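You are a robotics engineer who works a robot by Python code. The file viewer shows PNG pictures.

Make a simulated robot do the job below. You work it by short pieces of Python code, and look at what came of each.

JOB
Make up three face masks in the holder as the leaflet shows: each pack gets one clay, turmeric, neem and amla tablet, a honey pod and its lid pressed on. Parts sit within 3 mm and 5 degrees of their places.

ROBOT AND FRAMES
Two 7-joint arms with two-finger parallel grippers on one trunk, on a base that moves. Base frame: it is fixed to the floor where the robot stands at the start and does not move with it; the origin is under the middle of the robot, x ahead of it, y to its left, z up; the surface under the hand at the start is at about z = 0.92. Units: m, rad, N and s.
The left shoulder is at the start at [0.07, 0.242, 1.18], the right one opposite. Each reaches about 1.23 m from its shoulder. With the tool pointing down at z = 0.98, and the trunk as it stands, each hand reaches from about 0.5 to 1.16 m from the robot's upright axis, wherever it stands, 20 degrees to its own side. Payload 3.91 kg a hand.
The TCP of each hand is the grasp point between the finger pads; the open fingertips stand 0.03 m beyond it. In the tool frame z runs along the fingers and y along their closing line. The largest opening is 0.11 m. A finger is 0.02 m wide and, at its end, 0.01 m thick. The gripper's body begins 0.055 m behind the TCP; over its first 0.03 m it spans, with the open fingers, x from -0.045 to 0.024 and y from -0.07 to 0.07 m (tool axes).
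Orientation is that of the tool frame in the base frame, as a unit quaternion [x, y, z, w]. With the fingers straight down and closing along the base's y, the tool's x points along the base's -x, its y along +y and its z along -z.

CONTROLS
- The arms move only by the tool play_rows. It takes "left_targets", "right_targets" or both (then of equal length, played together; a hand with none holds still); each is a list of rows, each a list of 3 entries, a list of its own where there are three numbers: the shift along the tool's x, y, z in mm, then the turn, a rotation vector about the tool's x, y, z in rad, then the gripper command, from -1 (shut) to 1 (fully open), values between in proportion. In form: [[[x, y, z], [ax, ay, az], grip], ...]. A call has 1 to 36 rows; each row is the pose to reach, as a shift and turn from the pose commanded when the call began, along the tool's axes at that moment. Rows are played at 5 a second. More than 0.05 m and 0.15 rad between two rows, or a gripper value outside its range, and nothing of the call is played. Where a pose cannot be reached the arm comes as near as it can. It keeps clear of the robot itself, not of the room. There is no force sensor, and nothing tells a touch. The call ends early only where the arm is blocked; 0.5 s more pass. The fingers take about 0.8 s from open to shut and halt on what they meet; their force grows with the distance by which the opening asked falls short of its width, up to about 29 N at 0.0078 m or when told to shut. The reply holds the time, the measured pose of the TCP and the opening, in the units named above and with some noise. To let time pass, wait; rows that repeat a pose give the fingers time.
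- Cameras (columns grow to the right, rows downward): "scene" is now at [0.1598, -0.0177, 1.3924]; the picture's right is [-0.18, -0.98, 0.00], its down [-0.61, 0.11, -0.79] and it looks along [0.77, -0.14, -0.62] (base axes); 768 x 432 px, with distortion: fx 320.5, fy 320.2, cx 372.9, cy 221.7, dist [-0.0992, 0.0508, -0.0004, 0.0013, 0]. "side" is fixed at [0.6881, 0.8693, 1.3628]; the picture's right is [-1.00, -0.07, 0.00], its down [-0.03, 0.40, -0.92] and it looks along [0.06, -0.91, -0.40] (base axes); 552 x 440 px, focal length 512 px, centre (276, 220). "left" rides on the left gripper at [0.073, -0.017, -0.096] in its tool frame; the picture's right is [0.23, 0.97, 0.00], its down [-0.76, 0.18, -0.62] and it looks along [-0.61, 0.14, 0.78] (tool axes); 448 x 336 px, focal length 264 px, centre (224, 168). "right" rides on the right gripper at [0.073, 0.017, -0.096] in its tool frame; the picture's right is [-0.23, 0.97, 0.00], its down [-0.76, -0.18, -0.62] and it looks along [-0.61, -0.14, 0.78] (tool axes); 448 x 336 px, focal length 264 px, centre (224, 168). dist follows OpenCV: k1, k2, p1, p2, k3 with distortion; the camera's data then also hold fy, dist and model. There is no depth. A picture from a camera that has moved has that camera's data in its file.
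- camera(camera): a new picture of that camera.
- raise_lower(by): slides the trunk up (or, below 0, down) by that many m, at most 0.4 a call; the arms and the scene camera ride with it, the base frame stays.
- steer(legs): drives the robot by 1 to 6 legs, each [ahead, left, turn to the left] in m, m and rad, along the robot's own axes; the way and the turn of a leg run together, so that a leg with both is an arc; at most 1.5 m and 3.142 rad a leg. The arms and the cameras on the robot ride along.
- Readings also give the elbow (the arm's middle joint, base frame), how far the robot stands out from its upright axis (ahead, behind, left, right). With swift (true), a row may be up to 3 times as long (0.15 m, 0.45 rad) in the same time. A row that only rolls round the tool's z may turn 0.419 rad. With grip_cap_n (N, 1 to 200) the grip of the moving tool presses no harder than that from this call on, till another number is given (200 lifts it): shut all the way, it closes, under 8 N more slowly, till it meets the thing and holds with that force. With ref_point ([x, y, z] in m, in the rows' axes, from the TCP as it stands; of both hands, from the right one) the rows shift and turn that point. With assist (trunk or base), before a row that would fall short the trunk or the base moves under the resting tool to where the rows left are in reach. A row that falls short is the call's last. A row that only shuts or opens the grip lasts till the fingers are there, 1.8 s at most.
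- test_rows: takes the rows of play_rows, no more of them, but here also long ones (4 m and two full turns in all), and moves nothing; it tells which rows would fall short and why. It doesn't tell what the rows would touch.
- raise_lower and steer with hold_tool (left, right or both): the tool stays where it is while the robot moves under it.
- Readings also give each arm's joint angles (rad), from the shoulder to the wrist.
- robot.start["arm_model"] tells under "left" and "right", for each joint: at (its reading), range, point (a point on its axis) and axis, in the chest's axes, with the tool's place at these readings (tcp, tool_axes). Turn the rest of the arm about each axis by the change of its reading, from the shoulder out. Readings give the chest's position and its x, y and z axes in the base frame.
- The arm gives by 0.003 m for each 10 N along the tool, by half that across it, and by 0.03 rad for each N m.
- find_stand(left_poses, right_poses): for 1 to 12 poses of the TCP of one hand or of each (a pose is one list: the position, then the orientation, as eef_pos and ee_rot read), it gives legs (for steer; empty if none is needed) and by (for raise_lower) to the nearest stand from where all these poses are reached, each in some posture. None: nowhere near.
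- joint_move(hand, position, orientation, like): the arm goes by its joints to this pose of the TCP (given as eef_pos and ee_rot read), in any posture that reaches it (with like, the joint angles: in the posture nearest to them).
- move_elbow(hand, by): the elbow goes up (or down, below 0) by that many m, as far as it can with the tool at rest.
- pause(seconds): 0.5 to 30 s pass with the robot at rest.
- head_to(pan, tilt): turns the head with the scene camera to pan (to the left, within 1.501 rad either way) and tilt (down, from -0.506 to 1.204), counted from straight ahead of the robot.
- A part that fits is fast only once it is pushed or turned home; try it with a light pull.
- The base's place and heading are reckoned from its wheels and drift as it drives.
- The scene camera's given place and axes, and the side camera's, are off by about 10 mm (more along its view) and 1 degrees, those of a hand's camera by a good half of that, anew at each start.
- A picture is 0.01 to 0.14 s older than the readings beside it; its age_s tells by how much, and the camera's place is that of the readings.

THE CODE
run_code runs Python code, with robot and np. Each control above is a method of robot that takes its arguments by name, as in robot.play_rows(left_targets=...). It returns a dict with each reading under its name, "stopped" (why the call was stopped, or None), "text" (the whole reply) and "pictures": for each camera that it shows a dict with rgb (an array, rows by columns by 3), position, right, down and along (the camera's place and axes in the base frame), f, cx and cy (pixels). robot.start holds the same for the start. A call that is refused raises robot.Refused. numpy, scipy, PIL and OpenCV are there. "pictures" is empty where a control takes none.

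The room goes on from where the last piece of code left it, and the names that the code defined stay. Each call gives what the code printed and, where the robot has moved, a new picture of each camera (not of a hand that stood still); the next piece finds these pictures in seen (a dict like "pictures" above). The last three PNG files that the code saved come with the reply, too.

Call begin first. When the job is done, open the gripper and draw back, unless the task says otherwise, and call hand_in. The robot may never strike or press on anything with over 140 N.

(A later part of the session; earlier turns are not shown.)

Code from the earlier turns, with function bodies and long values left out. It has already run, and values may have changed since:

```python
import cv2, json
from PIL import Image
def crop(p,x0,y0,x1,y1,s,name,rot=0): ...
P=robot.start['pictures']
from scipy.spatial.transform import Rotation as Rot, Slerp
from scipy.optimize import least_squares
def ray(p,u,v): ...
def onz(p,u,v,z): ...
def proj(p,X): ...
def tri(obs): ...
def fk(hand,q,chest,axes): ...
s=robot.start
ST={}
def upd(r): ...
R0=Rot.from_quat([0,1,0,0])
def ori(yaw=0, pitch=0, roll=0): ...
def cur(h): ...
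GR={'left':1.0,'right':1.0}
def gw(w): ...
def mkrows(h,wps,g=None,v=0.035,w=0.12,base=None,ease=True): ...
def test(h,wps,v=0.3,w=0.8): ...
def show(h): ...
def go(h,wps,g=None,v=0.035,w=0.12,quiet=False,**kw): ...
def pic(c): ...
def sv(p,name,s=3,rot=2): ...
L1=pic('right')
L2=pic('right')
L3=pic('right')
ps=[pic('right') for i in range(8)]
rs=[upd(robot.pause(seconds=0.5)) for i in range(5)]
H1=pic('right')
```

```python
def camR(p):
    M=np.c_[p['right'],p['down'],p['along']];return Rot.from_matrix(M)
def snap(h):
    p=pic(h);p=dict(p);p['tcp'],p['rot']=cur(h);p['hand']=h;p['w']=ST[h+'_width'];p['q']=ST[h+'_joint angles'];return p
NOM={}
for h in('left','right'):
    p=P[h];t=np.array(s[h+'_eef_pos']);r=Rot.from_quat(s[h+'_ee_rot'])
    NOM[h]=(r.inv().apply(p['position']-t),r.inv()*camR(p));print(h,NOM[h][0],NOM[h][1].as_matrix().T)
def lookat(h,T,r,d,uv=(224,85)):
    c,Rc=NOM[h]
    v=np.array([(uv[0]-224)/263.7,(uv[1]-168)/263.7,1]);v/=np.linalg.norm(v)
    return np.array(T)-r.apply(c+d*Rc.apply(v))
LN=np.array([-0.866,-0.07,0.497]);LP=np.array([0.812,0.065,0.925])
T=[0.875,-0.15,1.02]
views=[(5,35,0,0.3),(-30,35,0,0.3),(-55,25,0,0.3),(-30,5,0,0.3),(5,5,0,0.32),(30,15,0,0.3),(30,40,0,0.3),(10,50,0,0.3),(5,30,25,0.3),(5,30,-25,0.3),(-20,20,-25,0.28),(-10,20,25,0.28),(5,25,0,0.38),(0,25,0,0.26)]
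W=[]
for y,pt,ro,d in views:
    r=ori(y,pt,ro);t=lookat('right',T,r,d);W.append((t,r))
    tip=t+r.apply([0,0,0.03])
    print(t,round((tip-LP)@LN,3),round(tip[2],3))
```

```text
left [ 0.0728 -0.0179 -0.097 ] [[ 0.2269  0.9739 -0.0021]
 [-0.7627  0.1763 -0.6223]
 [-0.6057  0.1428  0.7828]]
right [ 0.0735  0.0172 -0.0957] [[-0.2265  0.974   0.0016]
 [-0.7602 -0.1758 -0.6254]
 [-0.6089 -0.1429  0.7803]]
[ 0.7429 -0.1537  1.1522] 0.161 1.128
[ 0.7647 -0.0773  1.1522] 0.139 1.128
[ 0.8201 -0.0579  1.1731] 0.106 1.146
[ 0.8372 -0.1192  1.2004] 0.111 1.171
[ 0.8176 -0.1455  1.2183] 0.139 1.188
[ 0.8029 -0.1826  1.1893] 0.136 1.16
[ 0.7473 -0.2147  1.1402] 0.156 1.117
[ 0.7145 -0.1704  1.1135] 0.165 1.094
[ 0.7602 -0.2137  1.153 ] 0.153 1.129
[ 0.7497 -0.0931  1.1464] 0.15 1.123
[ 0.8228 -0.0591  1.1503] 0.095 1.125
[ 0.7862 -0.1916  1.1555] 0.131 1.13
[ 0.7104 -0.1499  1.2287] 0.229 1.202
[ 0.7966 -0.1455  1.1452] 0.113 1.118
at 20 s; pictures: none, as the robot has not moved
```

```python
CALR=[]
for t,r in W:
    rr=robot.test_rows(right_targets=mkrows('right',[(t,r)],v=0.3,w=0.8))
    if 'every row is in reach' not in rr['text']:
        print('skip',rr['text']);continue
    go('right',[(t,r)]);upd(robot.pause(seconds=0.5))
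    CALR.append(snap('right'))
    if ST['right_elbow'][1]<-0.64: print('elbow!');break
def sheet(ps,name,cols=4,s=1,rot=2):
    ims=[np.rot90(p['rgb'] if isinstance(p,dict) else p,rot) for p in ps]
    while len(ims)%cols: ims.append(np.zeros_like(ims[0]))
    im=np.vstack([np.hstack(ims[i:i+cols]) for i in range(0,len(ims),cols)])
    if s!=1: im=cv2.resize(im,None,fx=s,fy=s,interpolation=cv2.INTER_CUBIC)
    Image.fromarray(im).save(name)
sheet(CALR,'a.png')
for p in CALR:
    print(p['rot'].inv().apply(p['position']-p['tcp']),((p['rot'].inv()*camR(p))*NOM['right'][1].inv()).as_rotvec())
```

```text
right [ 0.7437 -0.1556  1.154 ] yaw,roll,pitch [ 5.15 -0.06 35.05] w 0.1099 elbow [0.3467, -0.58, 1.2794] q [1.265, 1.22, -1.279, 2.292, -2.168, 1.299, -2.119]
right [ 0.7649 -0.0741  1.1501] yaw,roll,pitch [-30.02   0.    35.07] w 0.1099 elbow [0.4886, -0.4871, 1.2475] q [1.316, 0.908, -1.321, 2.222, -2.288, 1.815, -1.443]
right [ 0.8207 -0.0595  1.1734] yaw,roll,pitch [-55.06  -0.2   24.86] w 0.1099 elbow [0.5387, -0.4385, 1.3103] q [1.484, 0.789, -1.443, 1.974, -1.988, 1.878, -1.073]
right [ 0.8357 -0.1194  1.2018] yaw,roll,pitch [-29.92   0.34   5.25] w 0.1099 elbow [0.4891, -0.4923, 1.33] q [1.52, 0.923, -1.403, 1.873, -1.66, 1.679, -1.682]
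right [ 0.818  -0.1458  1.2187] yaw,roll,pitch [5.17 0.12 4.94] w 0.1099 elbow [0.4625, -0.516, 1.3378] q [1.522, 0.991, -1.374, 1.906, -1.613, 1.663, -2.321]
right [ 0.8006 -0.1819  1.1907] yaw,roll,pitch [30.18  0.   15.  ] w 0.1099 elbow [0.3985, -0.5602, 1.3235] q [1.517, 1.134, -1.408, 1.997, -1.639, 1.435, -2.801]
right [ 0.7482 -0.2149  1.139 ] yaw,roll,pitch [30.    0.1  39.86] w 0.1099 elbow [0.2625, -0.6118, 1.3035] q [1.328, 1.396, -1.395, 2.204, -1.887, 0.878, -2.765]
right [ 0.7158 -0.1693  1.1137] yaw,roll,pitch [ 9.96 -0.11 50.24] w 0.1099 elbow [0.2775, -0.6025, 1.2819] q [1.199, 1.353, -1.393, 2.389, -2.539, 0.998, -2.011]
right [ 0.7595 -0.2143  1.1509] yaw,roll,pitch [ 4.82 24.93 29.91] w 0.1099 elbow [0.2741, -0.607, 1.308] q [1.363, 1.374, -1.389, 2.136, -1.658, 0.902, -2.334]
right [ 0.7512 -0.0929  1.148 ] yaw,roll,pitch [  5.09 -25.06  30.05] w 0.1099 elbow [0.473, -0.5068, 1.3035] q [1.496, 0.96, -1.545, 2.267, -2.285, 1.742, -2.098]
right [ 0.8233 -0.0587  1.1517] yaw,roll,pitch [-19.7  -25.17  19.61] w 0.1099 elbow [0.5608, -0.4184, 1.3572] q [1.611, 0.733, -1.669, 1.932, -1.953, 1.897, -1.721]
right [ 0.7857 -0.1919  1.1528] yaw,roll,pitch [-10.31  25.01  20.12] w 0.1099 elbow [0.3284, -0.5887, 1.3232] q [1.431, 1.272, -1.468, 2.084, -1.71, 1.011, -2.047]
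right [ 0.7107 -0.1506  1.2297] yaw,roll,pitch [ 5.28 -0.01 25.21] w 0.1099 elbow [0.3572, -0.5787, 1.3545] q [1.58, 1.22, -1.445, 2.299, -1.857, 1.426, -2.136]
right [ 0.794  -0.1417  1.1452] yaw,roll,pitch [ 0.25  0.06 25.07] w 0.1099 elbow [0.4094, -0.5463, 1.3278] q [1.508, 1.103, -1.543, 2.124, -1.995, 1.333, -2.073]
[ 0.0731  0.0173 -0.0957] [-0.0023  0.0005  0.0002]
[ 0.0732  0.0149 -0.0947] [-0.0028  0.0029 -0.0005]
[ 0.0742  0.0169 -0.0952] [-0.0039  0.0016 -0.0015]
[ 0.0726  0.0162 -0.0954] [-0.004   0.0026  0.0006]
[ 0.0737  0.0159 -0.0936] [-0.0013  0.0022  0.0008]
[ 0.074   0.0186 -0.0946] [-0.0023  0.0023  0.0013]
[ 0.0738  0.0167 -0.0954] [-0.0003  0.0012  0.0029]
[ 0.0735  0.0165 -0.0962] [-0.0027  0.0026  0.0024]
[ 0.0748  0.0164 -0.0962] [-0.0019  0.0027  0.0003]
[ 0.0739  0.0185 -0.0947] [-0.0037  0.0006  0.0006]
[ 0.0751  0.017  -0.0943] [-0.0051  0.0011  0.001 ]
[ 0.0732  0.016  -0.0952] [-0.0041  0.0018 -0.0002]
[ 0.0756  0.0185 -0.0958] [-0.0043  0.0038  0.0009]
[ 0.0732  0.0181 -0.0953] [-0.004   0.0039  0.0022]
at 54 s; pictures: scene, right, side, a.png
```

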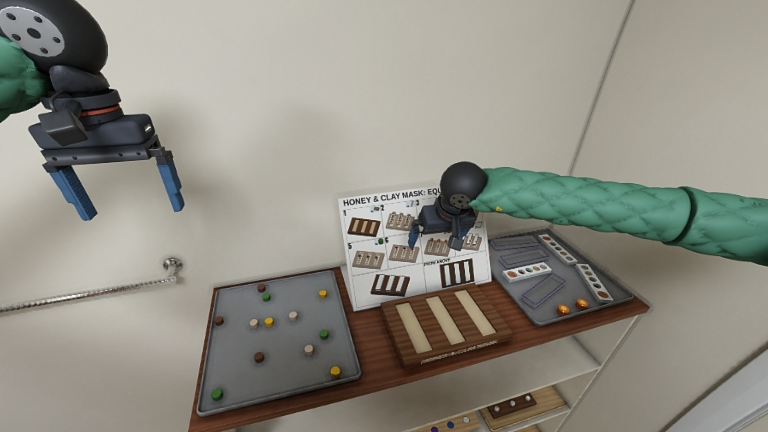

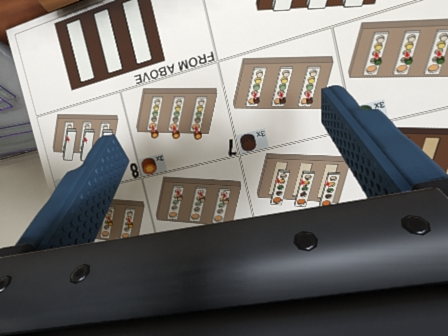

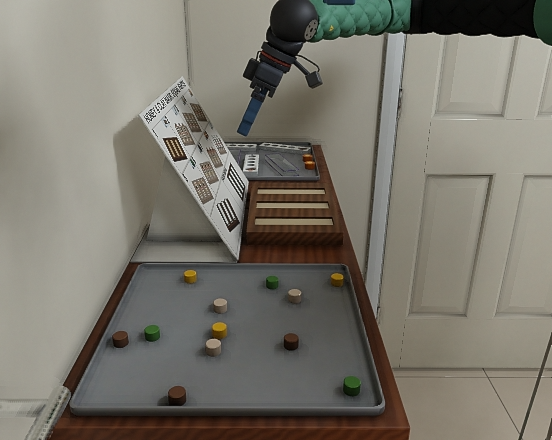

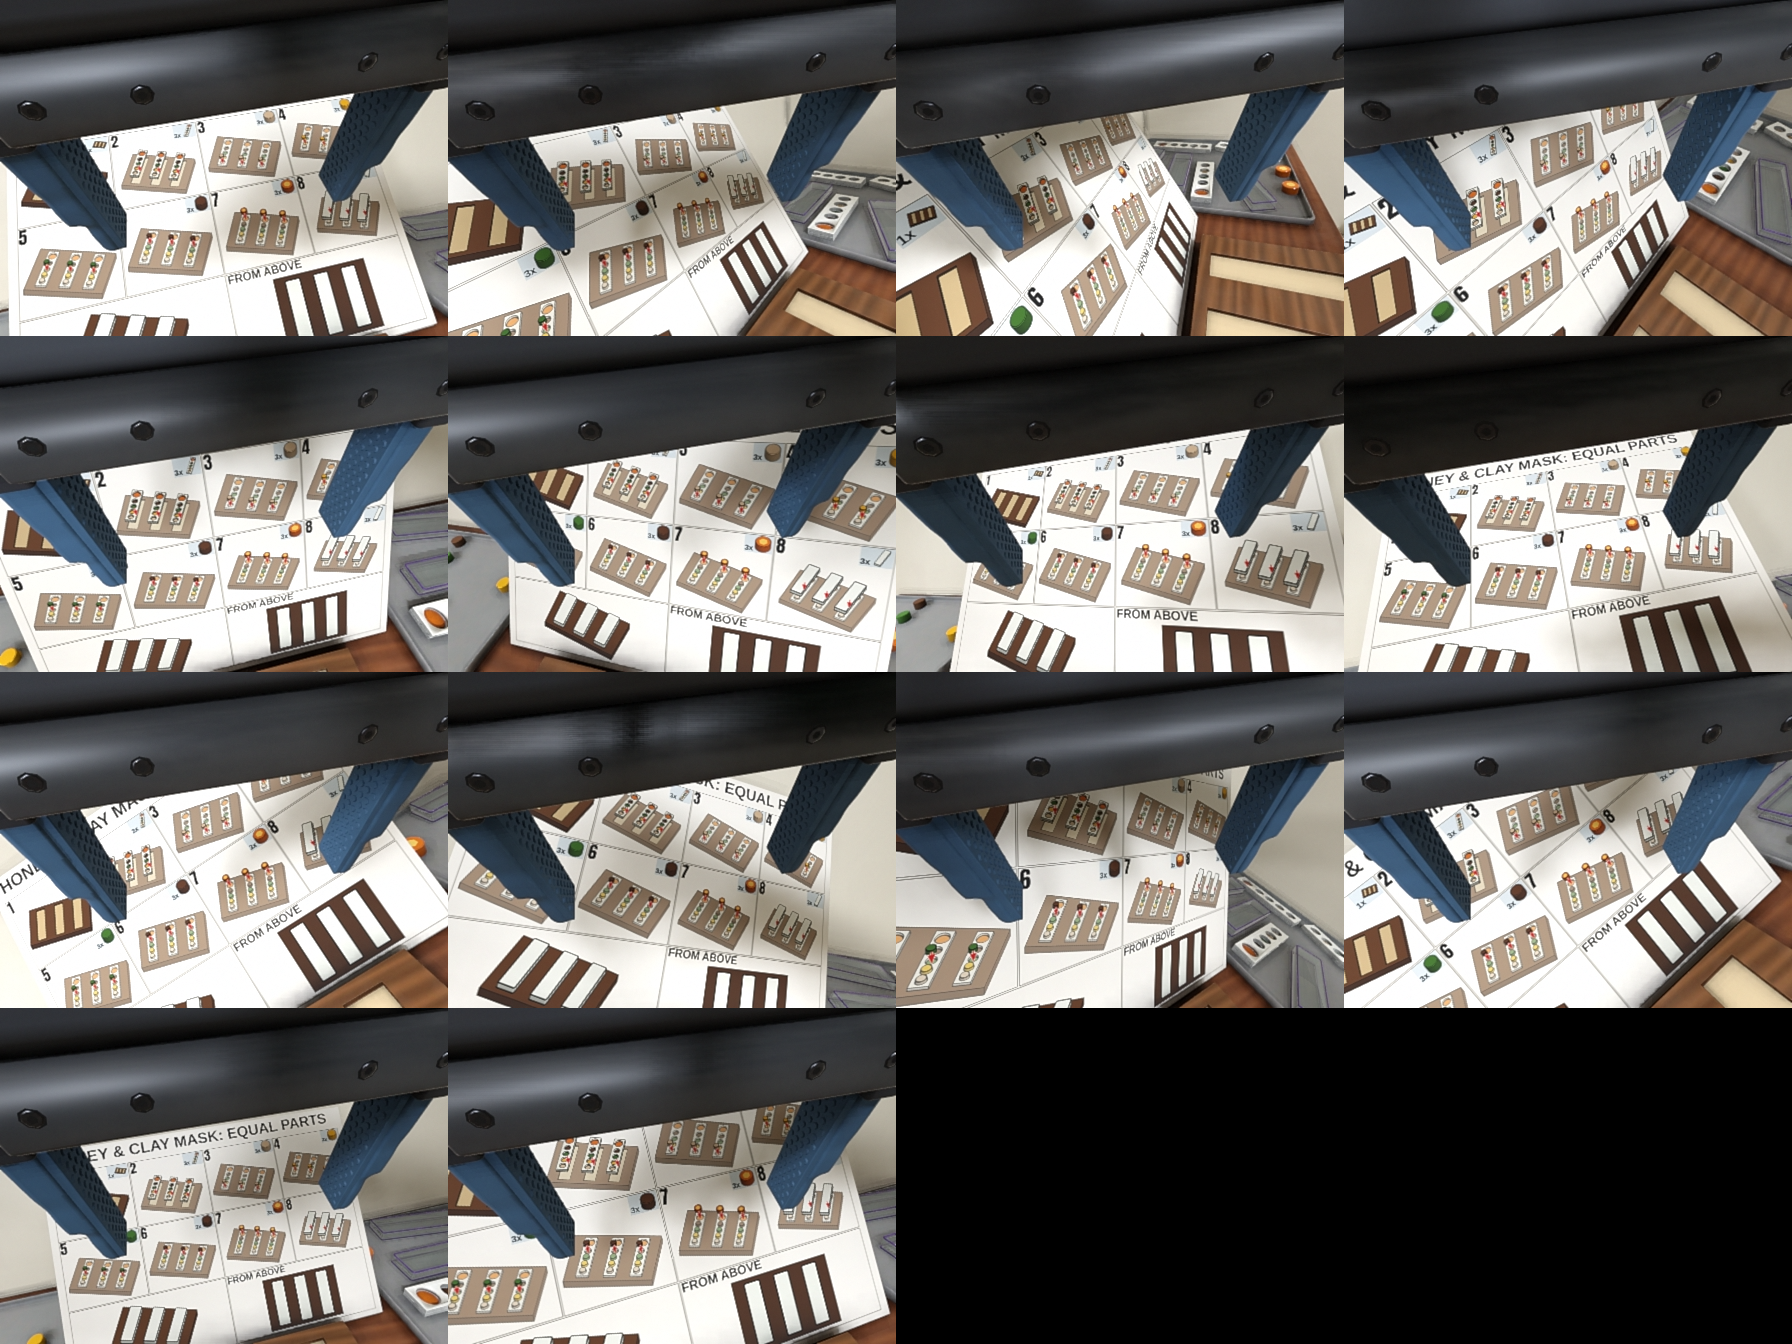

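```python
CORR={'left':np.zeros(6),'right':np.zeros(6)}
def cc(p,c=None):
    # corrected camera
    c=CORR[p['hand']] if c is None else c
    R=camR(p);q=dict(p);q['position']=np.array(p['position'])+R.apply(c[:3])
    M=(R*Rot.from_rotvec(c[3:6])).as_matrix();q['right'],q['down'],q['along']=M.T
    return q
MASK={}
m=np.ones((336,448),np.uint8)*255
cv2.fillPoly(m,[np.array([(0,235),(60,165),(100,128),(120,128),(134,160),(105,236),(362,200),(315,125),(315,84),(345,80),(385,105),(448,165),(448,336),(0,336)])],0);MASK['right']=m
m=np.ones((336,448),np.uint8)*255
cv2.fillPoly(m,[np.array([(0,172),(65,115),(105,88),(136,88),(136,132),(92,197),(350,236),(314,165),(328,132),(352,132),(390,172),(448,240),(448,336),(0,336)])],0);MASK['left']=m
def rect(p,O,ex,ey,w,h,res,mask=None):
    xs=np.arange(int(w/res))*res;ys=np.arange(int(h/res))*res
    X=O+xs[None,:,None]*ex+ys[:,None,None]*ey
    uv=proj(p,X.reshape(-1,3)).reshape(len(ys),len(xs),2).astype(np.float32)
    im=cv2.remap(p['rgb'],uv[...,0]-OFF,uv[...,1]-OFF,cv2.INTER_CUBIC)
    mk=cv2.remap(mask if mask is not None else np.full(p['rgb'].shape[:2],255,np.uint8),uv[...,0],uv[...,1],cv2.INTER_NEAREST)
    mk[((X-p['position'])@p['along'])<0.01]=0
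    return im,mk
OFF=0.5  # pixel (i) centre at i+0.5
def leafframe(a):
    R=Rot.from_euler('z',a[0])*Rot.from_euler('y',a[1])
    ex=R.apply([0,-1,0]);ey=R.apply([0,0,-1]);n=R.apply([-1,0,0])
    C=np.array([0.89,-0.14,1.057])+a[2]*n
    return C-0.21*ex-0.155*ey,ex,ey
LA=np.array([0.08,0.52,0.0]);res=0.0006
def track(ps,ref,LA,srch=25):
    O,ex,ey=leafframe(LA)
    def prep(p):
        im,mk=rect(cc(p),O,ex,ey,0.42,0.31,res,MASK[p['hand']]);g=cv2.cvtColor(im,cv2.COLOR_RGB2GRAY).astype(np.float32)
        return cv2.GaussianBlur(g,(0,0),1.2),mk
    g0,m0=prep(ref);hw=20
    me=cv2.erode(m0,np.ones((2*hw+3,2*hw+3)));me[:45]=0;me[-60:]=0;me[:,:45]=0;me[:,-45:]=0
    pts=cv2.goodFeaturesToTrack(g0,150,0.03,22,mask=me,blockSize=15).reshape(-1,2).astype(int)
    obs=[]
    for i,p in enumerate(ps):
        g,mk=prep(p);mk=cv2.erode(mk,np.ones((2*hw+3,2*hw+3)))
        for j,(x,y) in enumerate(pts):
            t=g0[y-hw:y+hw+1,x-hw:x+hw+1]
            x0=max(0,x-hw-srch);y0=max(0,y-hw-srch)
            sr=g[y0:y+hw+srch+1,x0:x+hw+srch+1]
            c=cv2.matchTemplate(sr,t,cv2.TM_CCOEFF_NORMED);_,mx,_,(a,b)=cv2.minMaxLoc(c)
            if mx<0.88 or a in(0,c.shape[1]-1) or b in(0,c.shape[0]-1):continue
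            da=0.5*(c[b,a-1]-c[b,a+1])/(c[b,a-1]-2*c[b,a]+c[b,a+1]);db=0.5*(c[b-1,a]-c[b+1,a])/(c[b-1,a]-2*c[b,a]+c[b+1,a])
            xx=x0+a+hw+da;yy=y0+b+hw+db
            if mk[int(yy),int(xx)]==0: continue
            uv=proj(cc(p),O+xx*res*ex+yy*res*ey)[0]
            obs.append((i,j,uv[0],uv[1]))
    return pts*res,np.array(obs)
def solve(ps,h,pts,obs,LA):
    I=obs[:,0].astype(int);J=obs[:,1].astype(int)
    def f(x):
        O,ex,ey=leafframe(x[6:9]);Q=x[9:].reshape(-1,2);X=O+Q[:,:1]*ex+Q[:,1:]*ey
        r=np.zeros((len(obs),2))
        for i,p in enumerate(ps):
            k=I==i
            if k.any(): r[k]=proj(cc(p,x[:6]) if p['hand']==h else cc(p),X[J[k]])-obs[k,2:]
        return np.r_[r.ravel(),(x[9:]-pts.ravel())*1.0]
    o=least_squares(f,np.r_[CORR[h],LA,pts.ravel()],loss='soft_l1',f_scale=0.5,x_scale=0.001,max_nfev=30)
    r=o.fun[:2*len(obs)].reshape(-1,2)
    print('n',len(obs),'med',np.median(np.linalg.norm(r,axis=1)),o.x[:9])
    print([ (int((I==i).sum()),np.round(np.median(r[I==i],0),2).tolist()) for i in range(len(ps)) if (I==i).any()])
    return o.x[:6],o.x[6:9]
for it,sr in enumerate((25,15,8)):
    pts,obs=track(CALR,CALR[12],LA,sr)
    CORR['right'],LA=solve(CALR,'right',pts,obs,LA)
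```

```text
n 1067 med 0.7012751699001052 [ 0.0019  0.001  -0.0064 -0.0102  0.0103  0.0038  0.0721  0.5213  0.0016]
[(82, [-0.26, -1.74]), (71, [0.33, 0.21]), (64, [-0.93, 0.3]), (67, [0.46, -0.21]), (84, [0.86, 0.34]), (72, [-0.54, 0.01]), (80, [0.85, -0.28]), (96, [0.14, -0.4]), (62, [0.73, 0.61]), (77, [-0.02, 0.13]), (73, [-0.11, 0.24]), (52, [-0.04, -0.17]), (122, [-0.55, 0.31]), (65, [-1.17, -0.4])]
n 1084 med 0.7129361180415039 [ 0.0022  0.0014 -0.0075 -0.0102  0.0095  0.0042  0.071   0.5209  0.0016]
[(86, [-0.27, -1.74]), (71, [0.35, 0.17]), (66, [-0.88, 0.24]), (70, [0.48, -0.23]), (89, [0.83, 0.33]), (74, [-0.57, 0.02]), (85, [0.85, -0.25]), (92, [0.12, -0.4]), (65, [0.69, 0.59]), (80, [-0.03, 0.19]), (71, [-0.11, 0.28]), (52, [-0.07, -0.2]), (114, [-0.55, 0.32]), (69, [-1.06, -0.49])]
n 1097 med 0.690531040995316 [ 0.0021  0.0014 -0.007  -0.0099  0.0097  0.0038  0.0703  0.5218  0.0016]
[(88, [-0.29, -1.72]), (72, [0.32, 0.15]), (66, [-0.87, 0.3]), (71, [0.49, -0.21]), (92, [0.85, 0.36]), (77, [-0.57, -0.01]), (87, [0.84, -0.26]), (93, [0.13, -0.41]), (65, [0.67, 0.55]), (80, [-0.01, 0.18]), (72, [-0.13, 0.25]), (51, [-0.05, -0.19]), (116, [-0.55, 0.33]), (67, [-1.12, -0.42])]
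at 54 s; pictures: none, as the robot has not moved
```

```python
from scipy.sparse import lil_matrix
def freeBA(ps,pts,obs,LA,c0,fscale=False):
    I=obs[:,0].astype(int);J=obs[:,1].astype(int);n=len(ps)
    O,ex,ey=leafframe(LA)
    def f(x):
        Q=x[6*n+2:].reshape(-1,2);X=O+Q[:,:1]*ex+Q[:,1:]*ey
        r=np.zeros((len(obs),2))
        for i,p in enumerate(ps):
            k=I==i;q=cc(p,x[6*i:6*i+6]);q['f']=263.7*(1+x[6*n]*fscale);q['dist']=[x[6*n+1]*fscale,0,0,0,0]
            r[k]=proj(q,X[J[k]])-obs[k,2:]
        return np.r_[r.ravel(),((x[:6*n].reshape(-1,6)-c0)*np.r_[[100]*3,[30]*3]).ravel(),(x[6*n+2:]-pts.ravel())*1.0,x[6*n:6*n+2]*0.1]
    o=least_squares(f,np.r_[np.tile(c0,n),0,0,pts.ravel()],loss='soft_l1',f_scale=0.3,x_scale=0.001,max_nfev=25)
    r=o.fun[:2*len(obs)].reshape(-1,2);print('med',np.median(np.linalg.norm(r,axis=1)),o.x[6*n:6*n+2])
    return o.x[:6*n].reshape(-1,6)
_=freeBA(CALR,pts,obs,LA,CORR['right'],True)
C=freeBA(CALR,pts,obs,LA,CORR['right'])
TR=[cc(p,c) for p,c in zip(CALR,C)]
def handeye(TR,poses):
    def f(x):
        r=[]
        G=Rot.from_rotvec(x[6:9])
        for q,(t,R) in zip(TR,poses):
            pc=G.apply(q['position']-[0.8,-0.15,1.1])*(1+x[12])+[0.8,-0.15,1.1]+x[9:12];Rc=G*camR(q)
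            r+=list((t+R.apply(x[:3])-pc)*1000)+list((R*NOM['right'][1]*Rot.from_rotvec(x[3:6])*Rc.inv()).as_rotvec()*300)
        return np.array(r)
    o=least_squares(f,np.r_[NOM['right'][0],np.zeros(10)],x_scale=0.001)
    r=o.fun.reshape(-1,6);print(o.x,'\nstd mm',r[:,:3].std(0),'mrad',r[:,3:].std(0)/0.3);return o.x,r
x1,r1=handeye(TR,[(p['tcp'],p['rot']) for p in CALR])
x2,r2=handeye(TR,[(p['position']-(camR(p)*NOM['right'][1].inv()).apply(NOM['right'][0]),camR(p)*NOM['right'][1].inv()) for p in CALR])
x3,r3=handeye(TR,W)
print(np.round(np.c_[r1[:,:3],r2[:,:3],r3[:,:3]],1))
```

```text
med 0.08237184706413199 [-0.0004 -0.0008]
med 0.08305721890523352 [-0.  0.]
[ 0.0694  0.0188 -0.0948  0.0002  0.0106  0.0086  0.0029  0.0039 -0.002   0.0046 -0.0001  0.0003 -0.0291] 
std mm [0.5058 0.4936 0.6028] mrad [1.0573 1.6316 1.1905]
[ 0.0721  0.0187 -0.0975 -0.0031  0.0104  0.006   0.0028  0.0031 -0.0007  0.0024 -0.0006 -0.0003 -0.0191] 
std mm [0.7176 0.6667 0.798 ] mrad [1.0956 1.157  0.8936]
[ 0.0712  0.0166 -0.093  -0.0016  0.0168  0.0037  0.0007  0.0021  0.005   0.004  -0.0013 -0.0016 -0.0308] 
std mm [1.1587 1.3082 1.0947] mrad [2.281  3.4181 2.25  ]
[[ 0.8 -0.3  1.   1.5  0.   1.7  0.6  1.3 -1.1]
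 [ 0.2  1.  -1.4  0.2 -0.6 -1.4 -0.3 -1.7  0.6]
 [ 0.1 -0.5  0.2  0.2  1.   0.1 -1.2  1.8 -0. ]
 [-1.   0.2 -0.6 -0.5 -0.3  0.4  0.1  0.8 -1.2]
 [-0.5  0.5  0.  -0.2 -0.9 -1.1 -1.8 -0.3 -0.1]
 [-0.1 -0.2 -0.3 -0.6  0.4 -0.6  2.6 -1.2 -1.9]
 [-0.4  0.7 -0.4  0.4 -0.  -0.3 -1.3  0.5  0.3]
 [-0.6  0.3 -0.4 -0.3 -0.4  0.2 -1.  -0.4 -0.4]
 [-0.2 -0.9 -0.5 -1.4 -1.1 -0.5  0.2 -0.1  0.9]
 [-0.1 -0.7  0.3  0.4 -0.1 -0.3  0.1  0.7 -1. ]
 [ 0.7  0.1  0.7 -0.5  0.1  0.2  0.3 -0.4  0.1]
 [ 0.6 -0.   0.4  0.8 -0.3  0.5 -0.2  0.2  2.8]
 [ 0.4 -0.1  0.5 -0.8  1.1 -0.1 -0.2  2.   0.3]
 [ 0.2 -0.   0.5  0.6  1.   1.2  2.1 -3.   0.7]]
at 54 s; pictures: none, as the robot has not moved
```

```python
def grip(h,w,n=2,**kw):
    GR[h]=gw(w)
    r=upd(robot.play_rows(**{h+'_targets':[[[0,0,0],[0,0,0],GR[h]]]*n},**kw));return ST[h+'_width']
go('right',[([0.82,-0.15,1.30],ori(5,45))])
FING={'right':[]}
for w in (0.11,0.07,0.04,0.02,0.0):
    print(grip('right',w,4));FING['right'].append(snap('right'))
sheet([p['rgb'][60:260,60:400] for p in FING['right']],'a.png',cols=2,s=2.5,rot=0)
grip('right',0.11)
```

```text
right [ 0.8222 -0.1516  1.2981] yaw,roll,pitch [ 4.81  0.25 44.83] w 0.1099 elbow [0.3856, -0.5631, 1.3636] q [1.595, 1.155, -1.414, 2.161, -2.105, 1.244, -2.147]
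0.1099
0.07
0.0402
0.0201
0.0
at 63 s; pictures: scene, right, side, a.png
```

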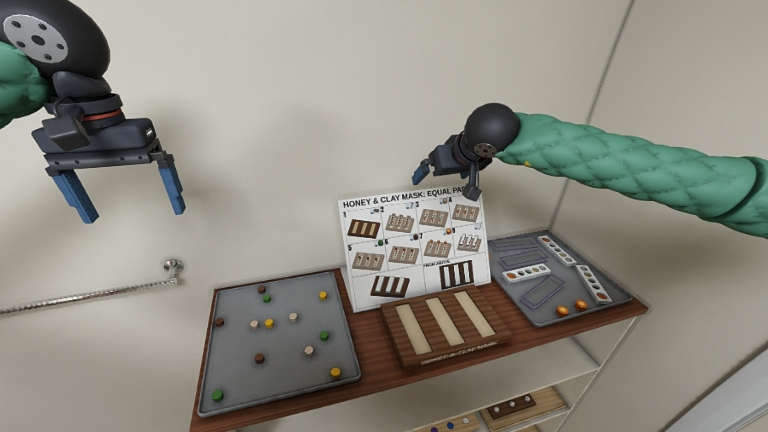

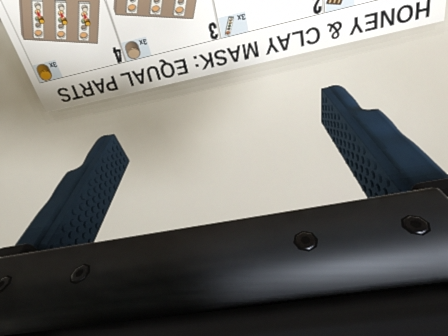

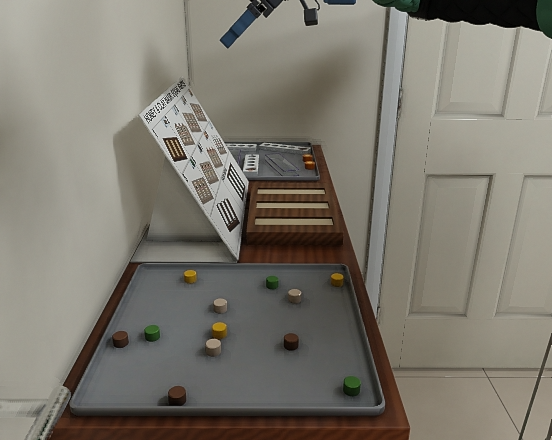

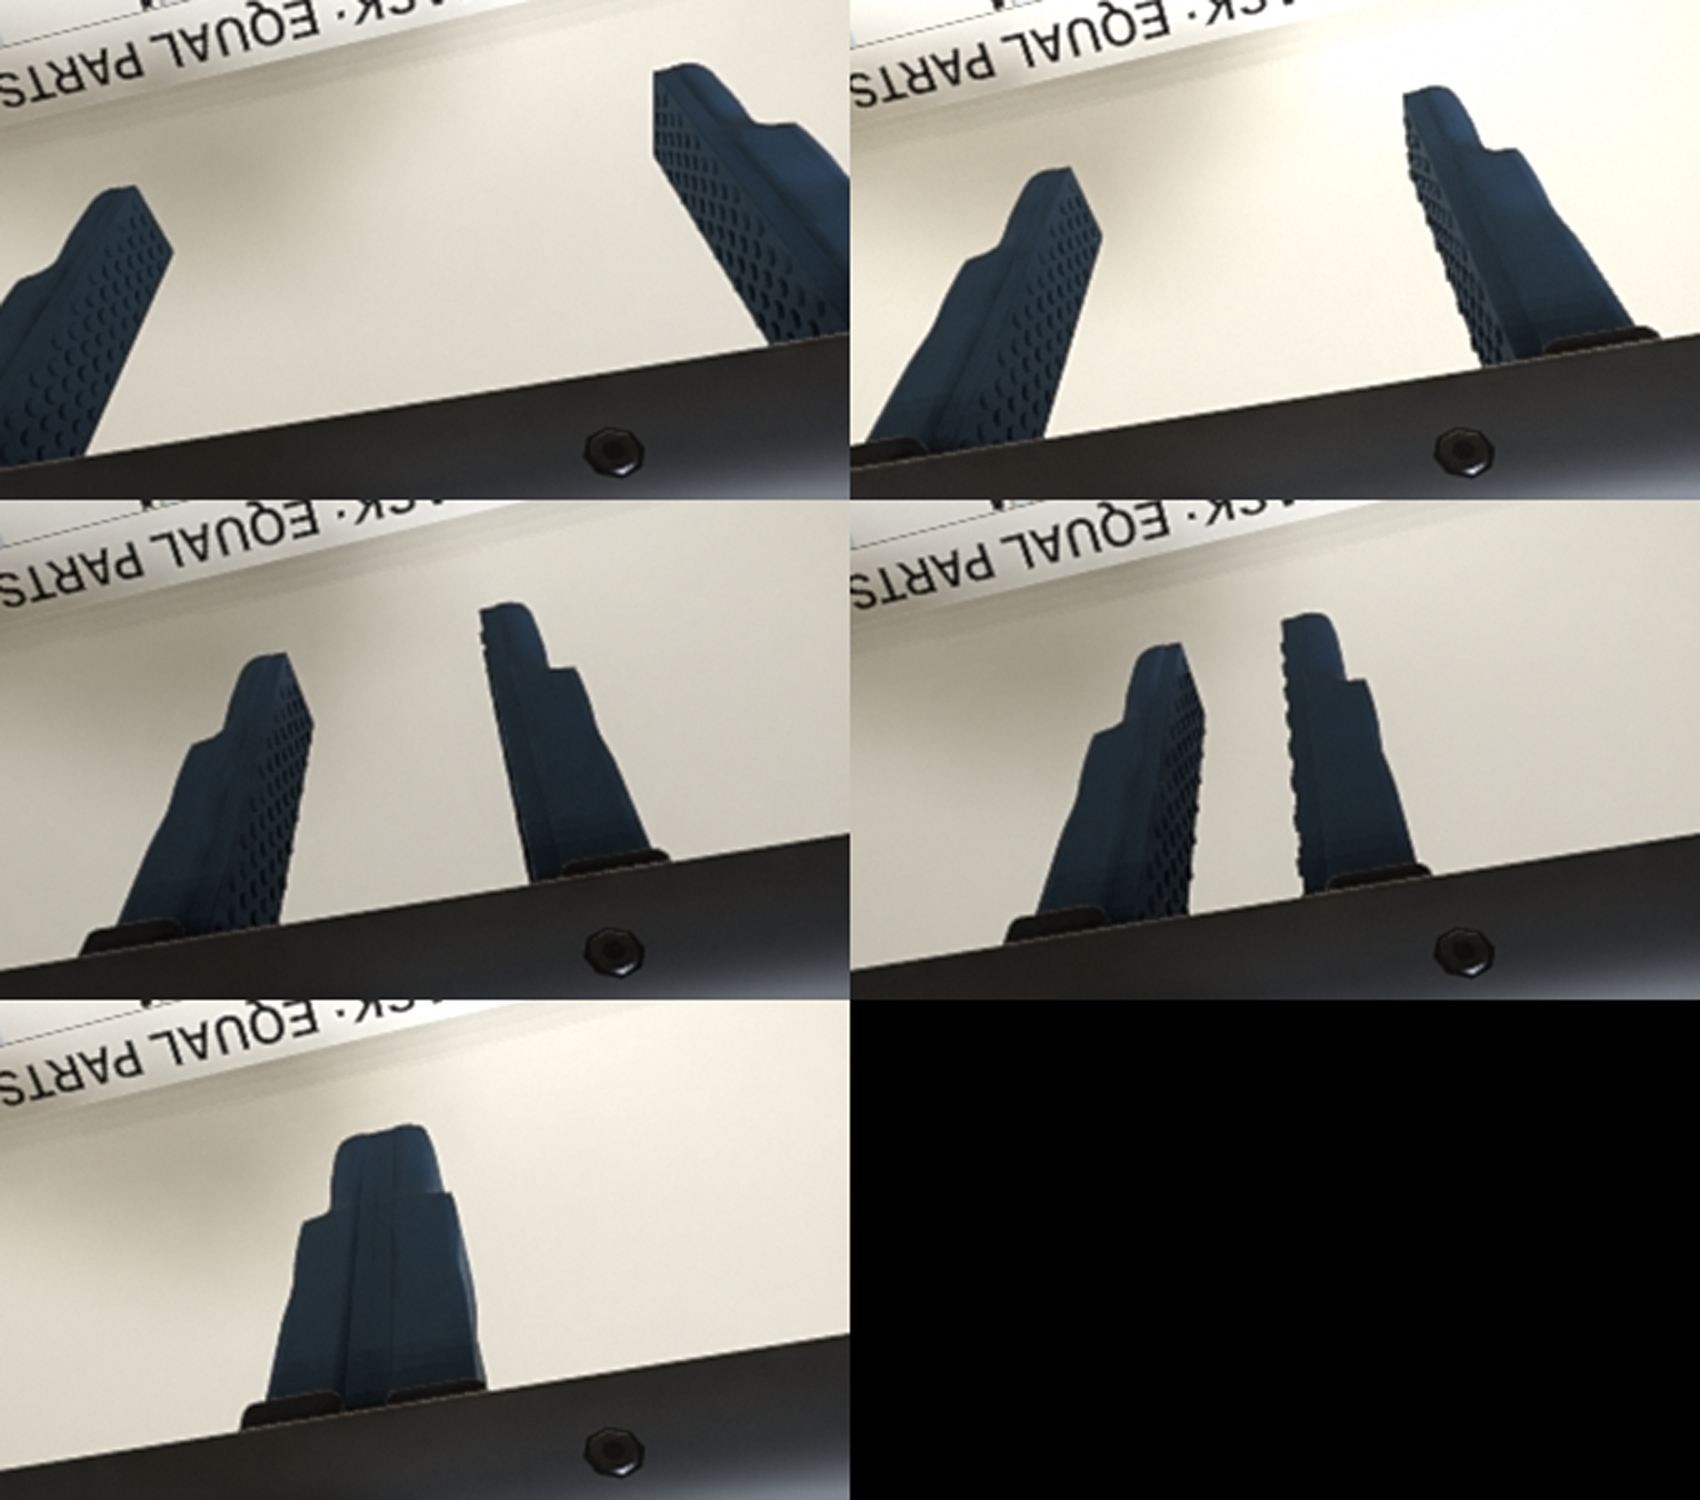

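```python
FC={'right':[(0.1099,-1,1,135,185),(0.1099,-1,-1,173.5,251),(0.1099,1,1,653.5,71),(0.1099,1,-1,654,155),
(0.07,-1,1,220.5,166),(0.07,-1,-1,252.5,237),(0.07,1,1,552.5,94),(0.0402,-1,1,286.5,152),(0.0402,-1,-1,314,224),(0.0402,1,1,479,109.5),(0.0201,-1,1,331.5,142.5),(0.0201,-1,-1,354.5,214),(0.0201,1,1,431,120)]}
def toolcam(c,R):
    M=R.as_matrix();return dict(position=np.array(c),right=M[:,0],down=M[:,1],along=M[:,2],f=263.7,cx=224.,cy=168.)
def fres(h,c,R,hx,dy,tz=0.03):
    a=np.array(FC[h]);X=np.c_[a[:,2]*hx,a[:,1]*(a[:,0]/2+dy),np.full(len(a),tz)]
    return (proj(toolcam(c,R),X)-(60+a[:,3:]/2.5)).ravel()
def ff(x): return np.r_[fres('right',x[:3],NOM['right'][1]*Rot.from_rotvec(x[3:6]),x[6],x[7])/0.3,(x[3:6]-x1[3:6])/0.002]
o=least_squares(ff,np.r_[NOM['right'][0],x1[3:6],0.01,0],x_scale=0.001);print(o.x,np.round(o.fun,1))
def ff(x): return np.r_[fres('right',x[:3],NOM['right'][1]*Rot.from_rotvec(x[3:6]),x[6],x[7])/0.3,(x[3:6]-x1[3:6])/0.05]
o=least_squares(ff,np.r_[NOM['right'][0],x1[3:6],0.01,0],x_scale=0.001);print(o.x,np.round(o.fun,1))
```

```text
[ 0.0701  0.0188 -0.0954  0.0005  0.0108  0.0082  0.0095  0.0007] [ 0.2 -0.1  0.   1.1  0.3  0.7 -0.3 -0.5 -0.5  0.4  0.4 -1.7 -0.2 -0.4 -1.  -0.  -0.2 -0.8  0.3  0.2 -0.6 -0.5  1.8  1.2  0.1  0.3  0.1  0.1 -0.2]
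[ 0.0683  0.0189 -0.0963  0.0139  0.0082  0.0062  0.0094  0.0007] [ 0.5 -0.2 -0.4  1.2  0.1  0.7 -0.1 -0.5 -0.2  0.3  0.1 -1.5 -0.3 -0.4 -0.8 -0.1 -0.5 -0.7  0.3  0.2 -0.5 -0.6  1.7  1.3  0.1  0.2  0.3 -0.  -0. ]
at 63 s; pictures: none, as the robot has not moved
```

```python
MOUNT={'right':(np.array([0.0700,0.0188,-0.0953]),NOM['right'][1]*Rot.from_rotvec([0.0003,0.0107,0.0084]))}
ALL={'left':[],'right':list(CALR)+[FING['right'][0]]}
GIV={}
def regiv(h):
    ps=ALL[h]
    GIV[h]=(np.mean([(p['rot'].inv().apply(p['position']-p['tcp'])) for p in ps],0),Rot.concatenate([p['rot'].inv()*camR(p) for p in ps]).mean())
regiv('right');print(GIV['right'][0])
def tcp_of(p):
    h=p['hand'];R2=camR(p)*GIV[h][1].inv()
    R=Rot.concatenate([R2,p['rot']]).mean()
    t=0.6*p['tcp']+0.4*(p['position']-R.apply(GIV[h][0]))
    return t,R
def mkcam(h,t,R,rgb=None):
    c,Rc=MOUNT[h];q=toolcam(t+R.apply(c),R*Rc);q.update(rgb=rgb,hand=h,t=np.array(t),R=R);return q
def look(h,wait=0.5):
    if wait: upd(robot.pause(seconds=wait))
    p=snap(h);ALL[h].append(p);regiv(h)
    t,R=tcp_of(p);q=mkcam(h,t,R,p['rgb']);q['w']=p['w'];q['raw']=p
    ST[h+'_eef_pos']=t.round(5).tolist();ST[h+'_ee_rot']=R.as_quat().tolist()
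    return q
TRY=[]
go('right',[([0.76,-0.35,1.25],ori(-20,10)),([0.80,-0.50,1.16],ori(-30,-10))]);TRY.append(look('right'))
go('right',[([0.93,-0.52,1.16],ori(-45,-10))]);TRY.append(look('right'))
sv(TRY[0],'a.png');sv(TRY[1],'b.png')
```

```text
[ 0.0738  0.0169 -0.0952]
right [ 0.7974 -0.4979  1.16  ] yaw,roll,pitch [-30.38   0.24 -10.05] w 0.1099 elbow [0.3219, -0.5922, 1.3318] q [1.452, 1.286, -1.412, 1.524, -1.485, 1.731, -2.365]
right [ 0.9259 -0.5225  1.1651] yaw,roll,pitch [-45.1    0.02  -9.82] w 0.1099 elbow [0.4381, -0.5317, 1.3312] q [1.478, 1.045, -1.386, 1.105, -1.532, 1.747, -2.285]
at 68 s; pictures: scene, right, side, a.png, b.png
```

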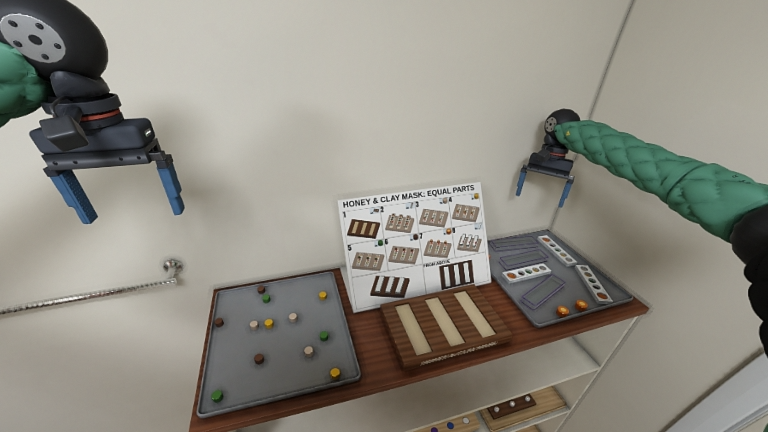

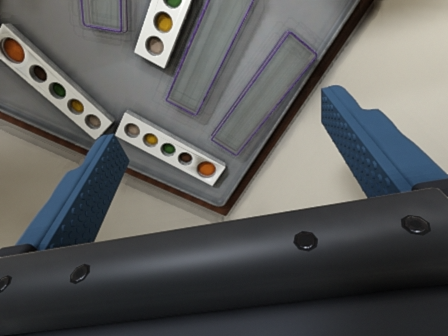

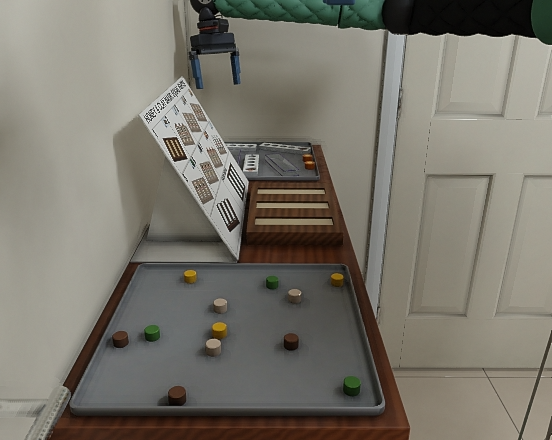

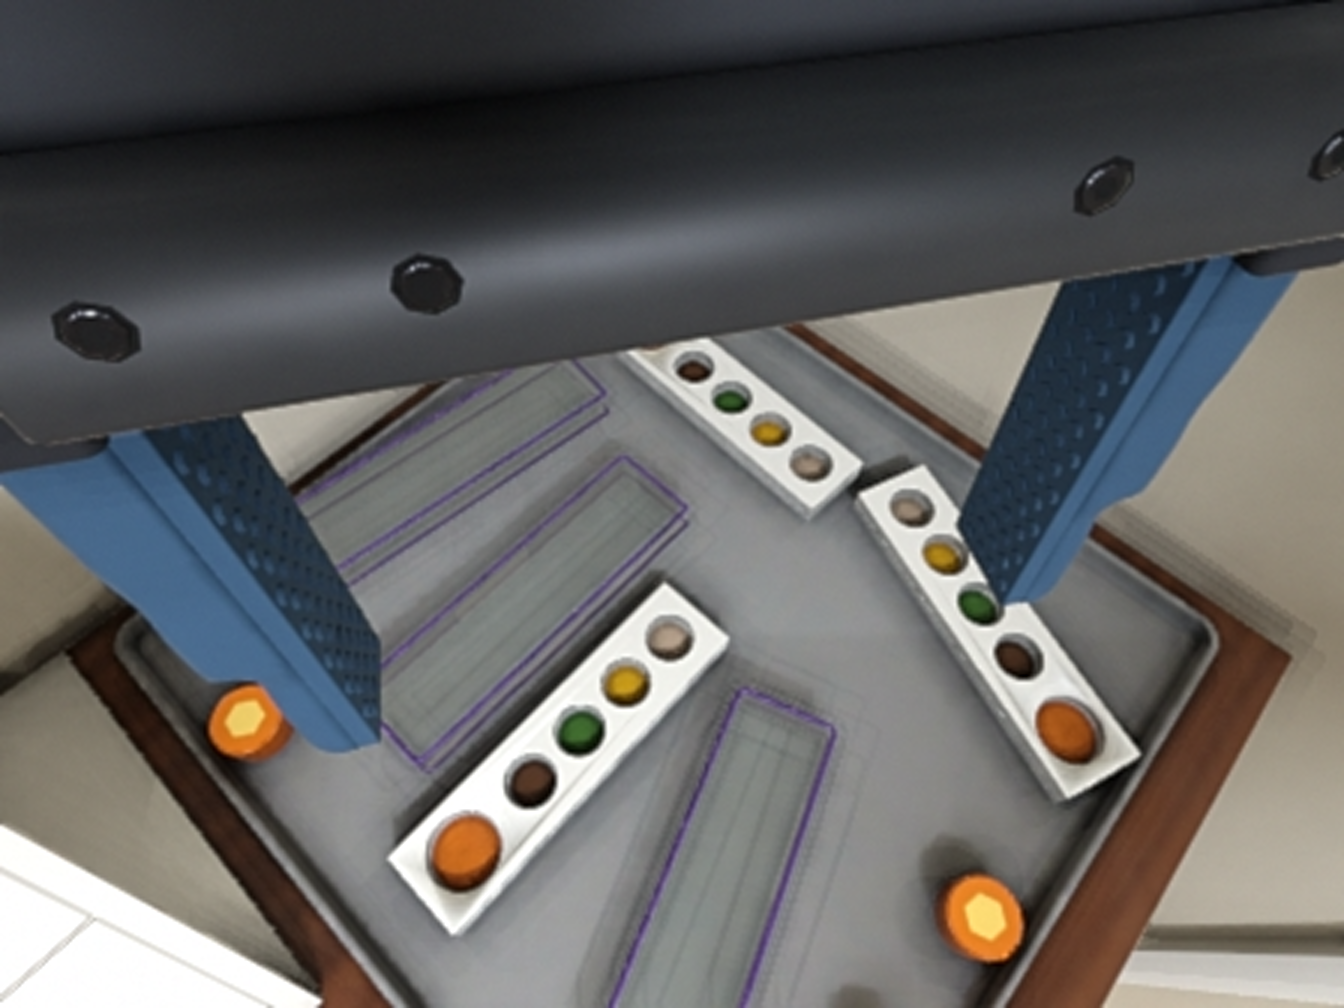

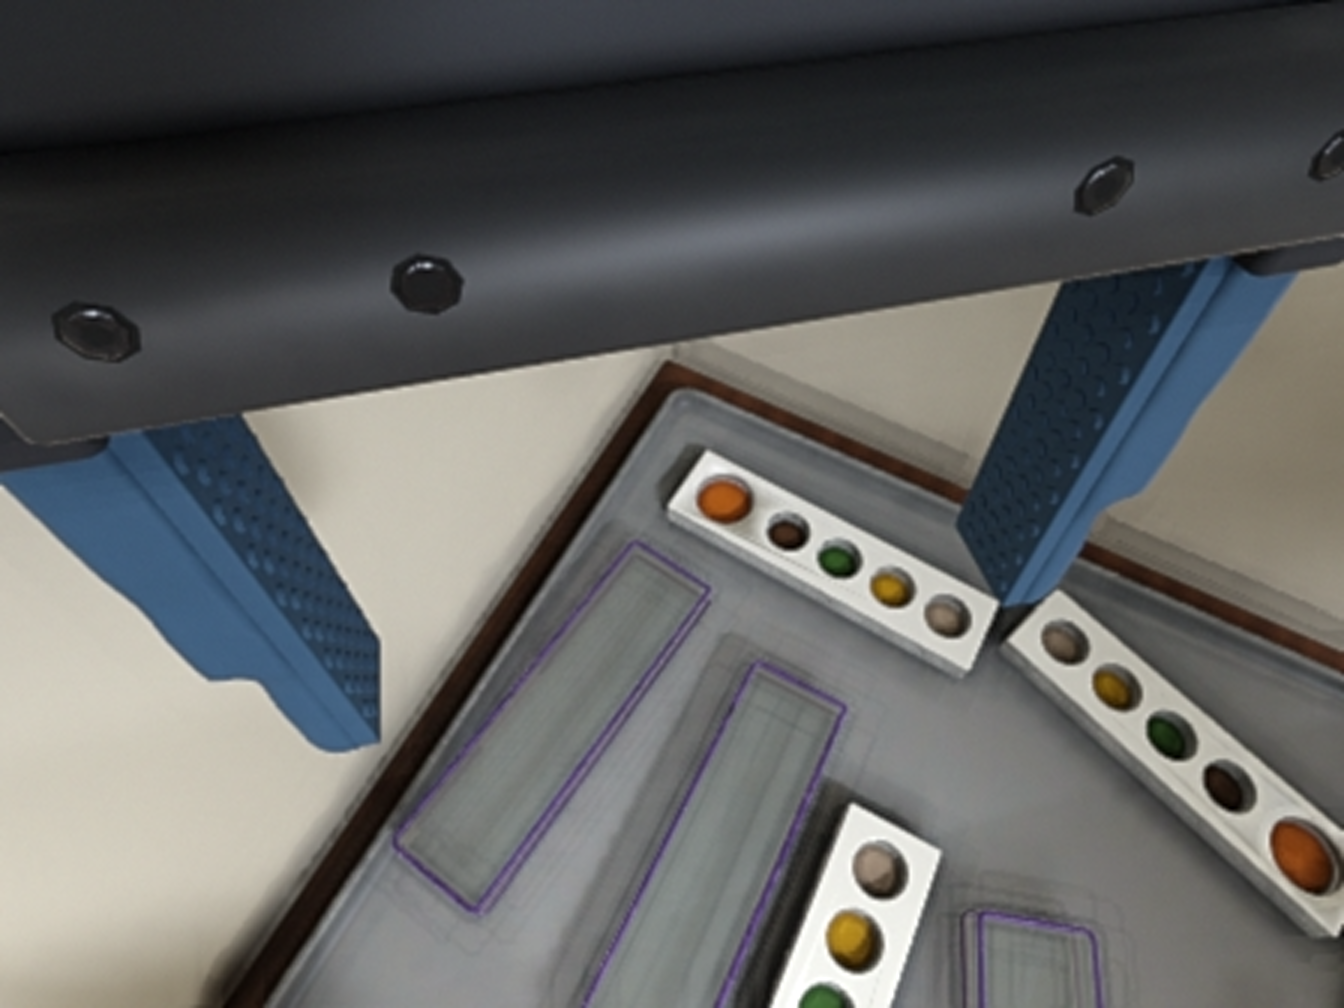

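```python
def U(x,y,s=3): return (448-x/s,336-y/s)
for nm,a,b in [('A1',(666,582),(851,803)),('A2',(729,637),(941,851)),('B1',(858,496),(1005,640)),('B2',(922,464),(1058,591)),('C1',(809,510),(968,670)),('lid2a',(624,456),(757,660)),('lid2b',(687,509),(846,708)),('lid3b',(605,394),(710,589))]:
    print(nm,tri([(TRY[0],*U(*a)),(TRY[1],*U(*b))]))
go('right',[([0.76,-0.48,1.04],ori(-10,10))]);TRY.append(look('right'));sv(TRY[-1],'a.png')
go('right',[([0.70,-0.50,1.06],ori(-40,10))]);TRY.append(look('right'));sv(TRY[-1],'b.png')
go('right',[([0.86,-0.48,1.04],ori(-10,0))]);TRY.append(look('right'));sv(TRY[-1],'c.png')
```

```text
A1 [ 0.8615 -0.5554  0.9362]
A2 [ 0.8239 -0.5579  0.937 ]
B1 [ 0.8323 -0.656   0.9329]
B2 [ 0.8214 -0.6883  0.9398]
C1 [ 0.8423 -0.6311  0.9371]
lid2a [ 0.922  -0.5848  0.9405]
lid2b [ 0.8804 -0.5868  0.9408]
lid3b [ 0.9559 -0.6021  0.9408]
right [ 0.7601 -0.4793  1.0396] yaw,roll,pitch [-10.14  -0.04   9.91] w 0.1099 elbow [0.2459, -0.6142, 1.3195] q [1.239, 1.422, -1.422, 1.785, -1.758, 1.253, -2.573]
right [ 0.7008 -0.5023  1.0578] yaw,roll,pitch [-40.01   0.28  10.15] w 0.1099 elbow [0.1937, -0.6239, 1.3366] q [1.218, 1.525, -1.398, 1.892, -1.808, 1.314, -2.033]
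right [ 0.8583 -0.4793  1.038 ] yaw,roll,pitch [-9.76 -0.12 -0.1 ] w 0.1099 elbow [0.3579, -0.5719, 1.2929] q [1.257, 1.194, -1.367, 1.466, -1.681, 1.463, -2.704]
at 76 s; pictures: scene, right, side, a.png, b.png, c.png
```

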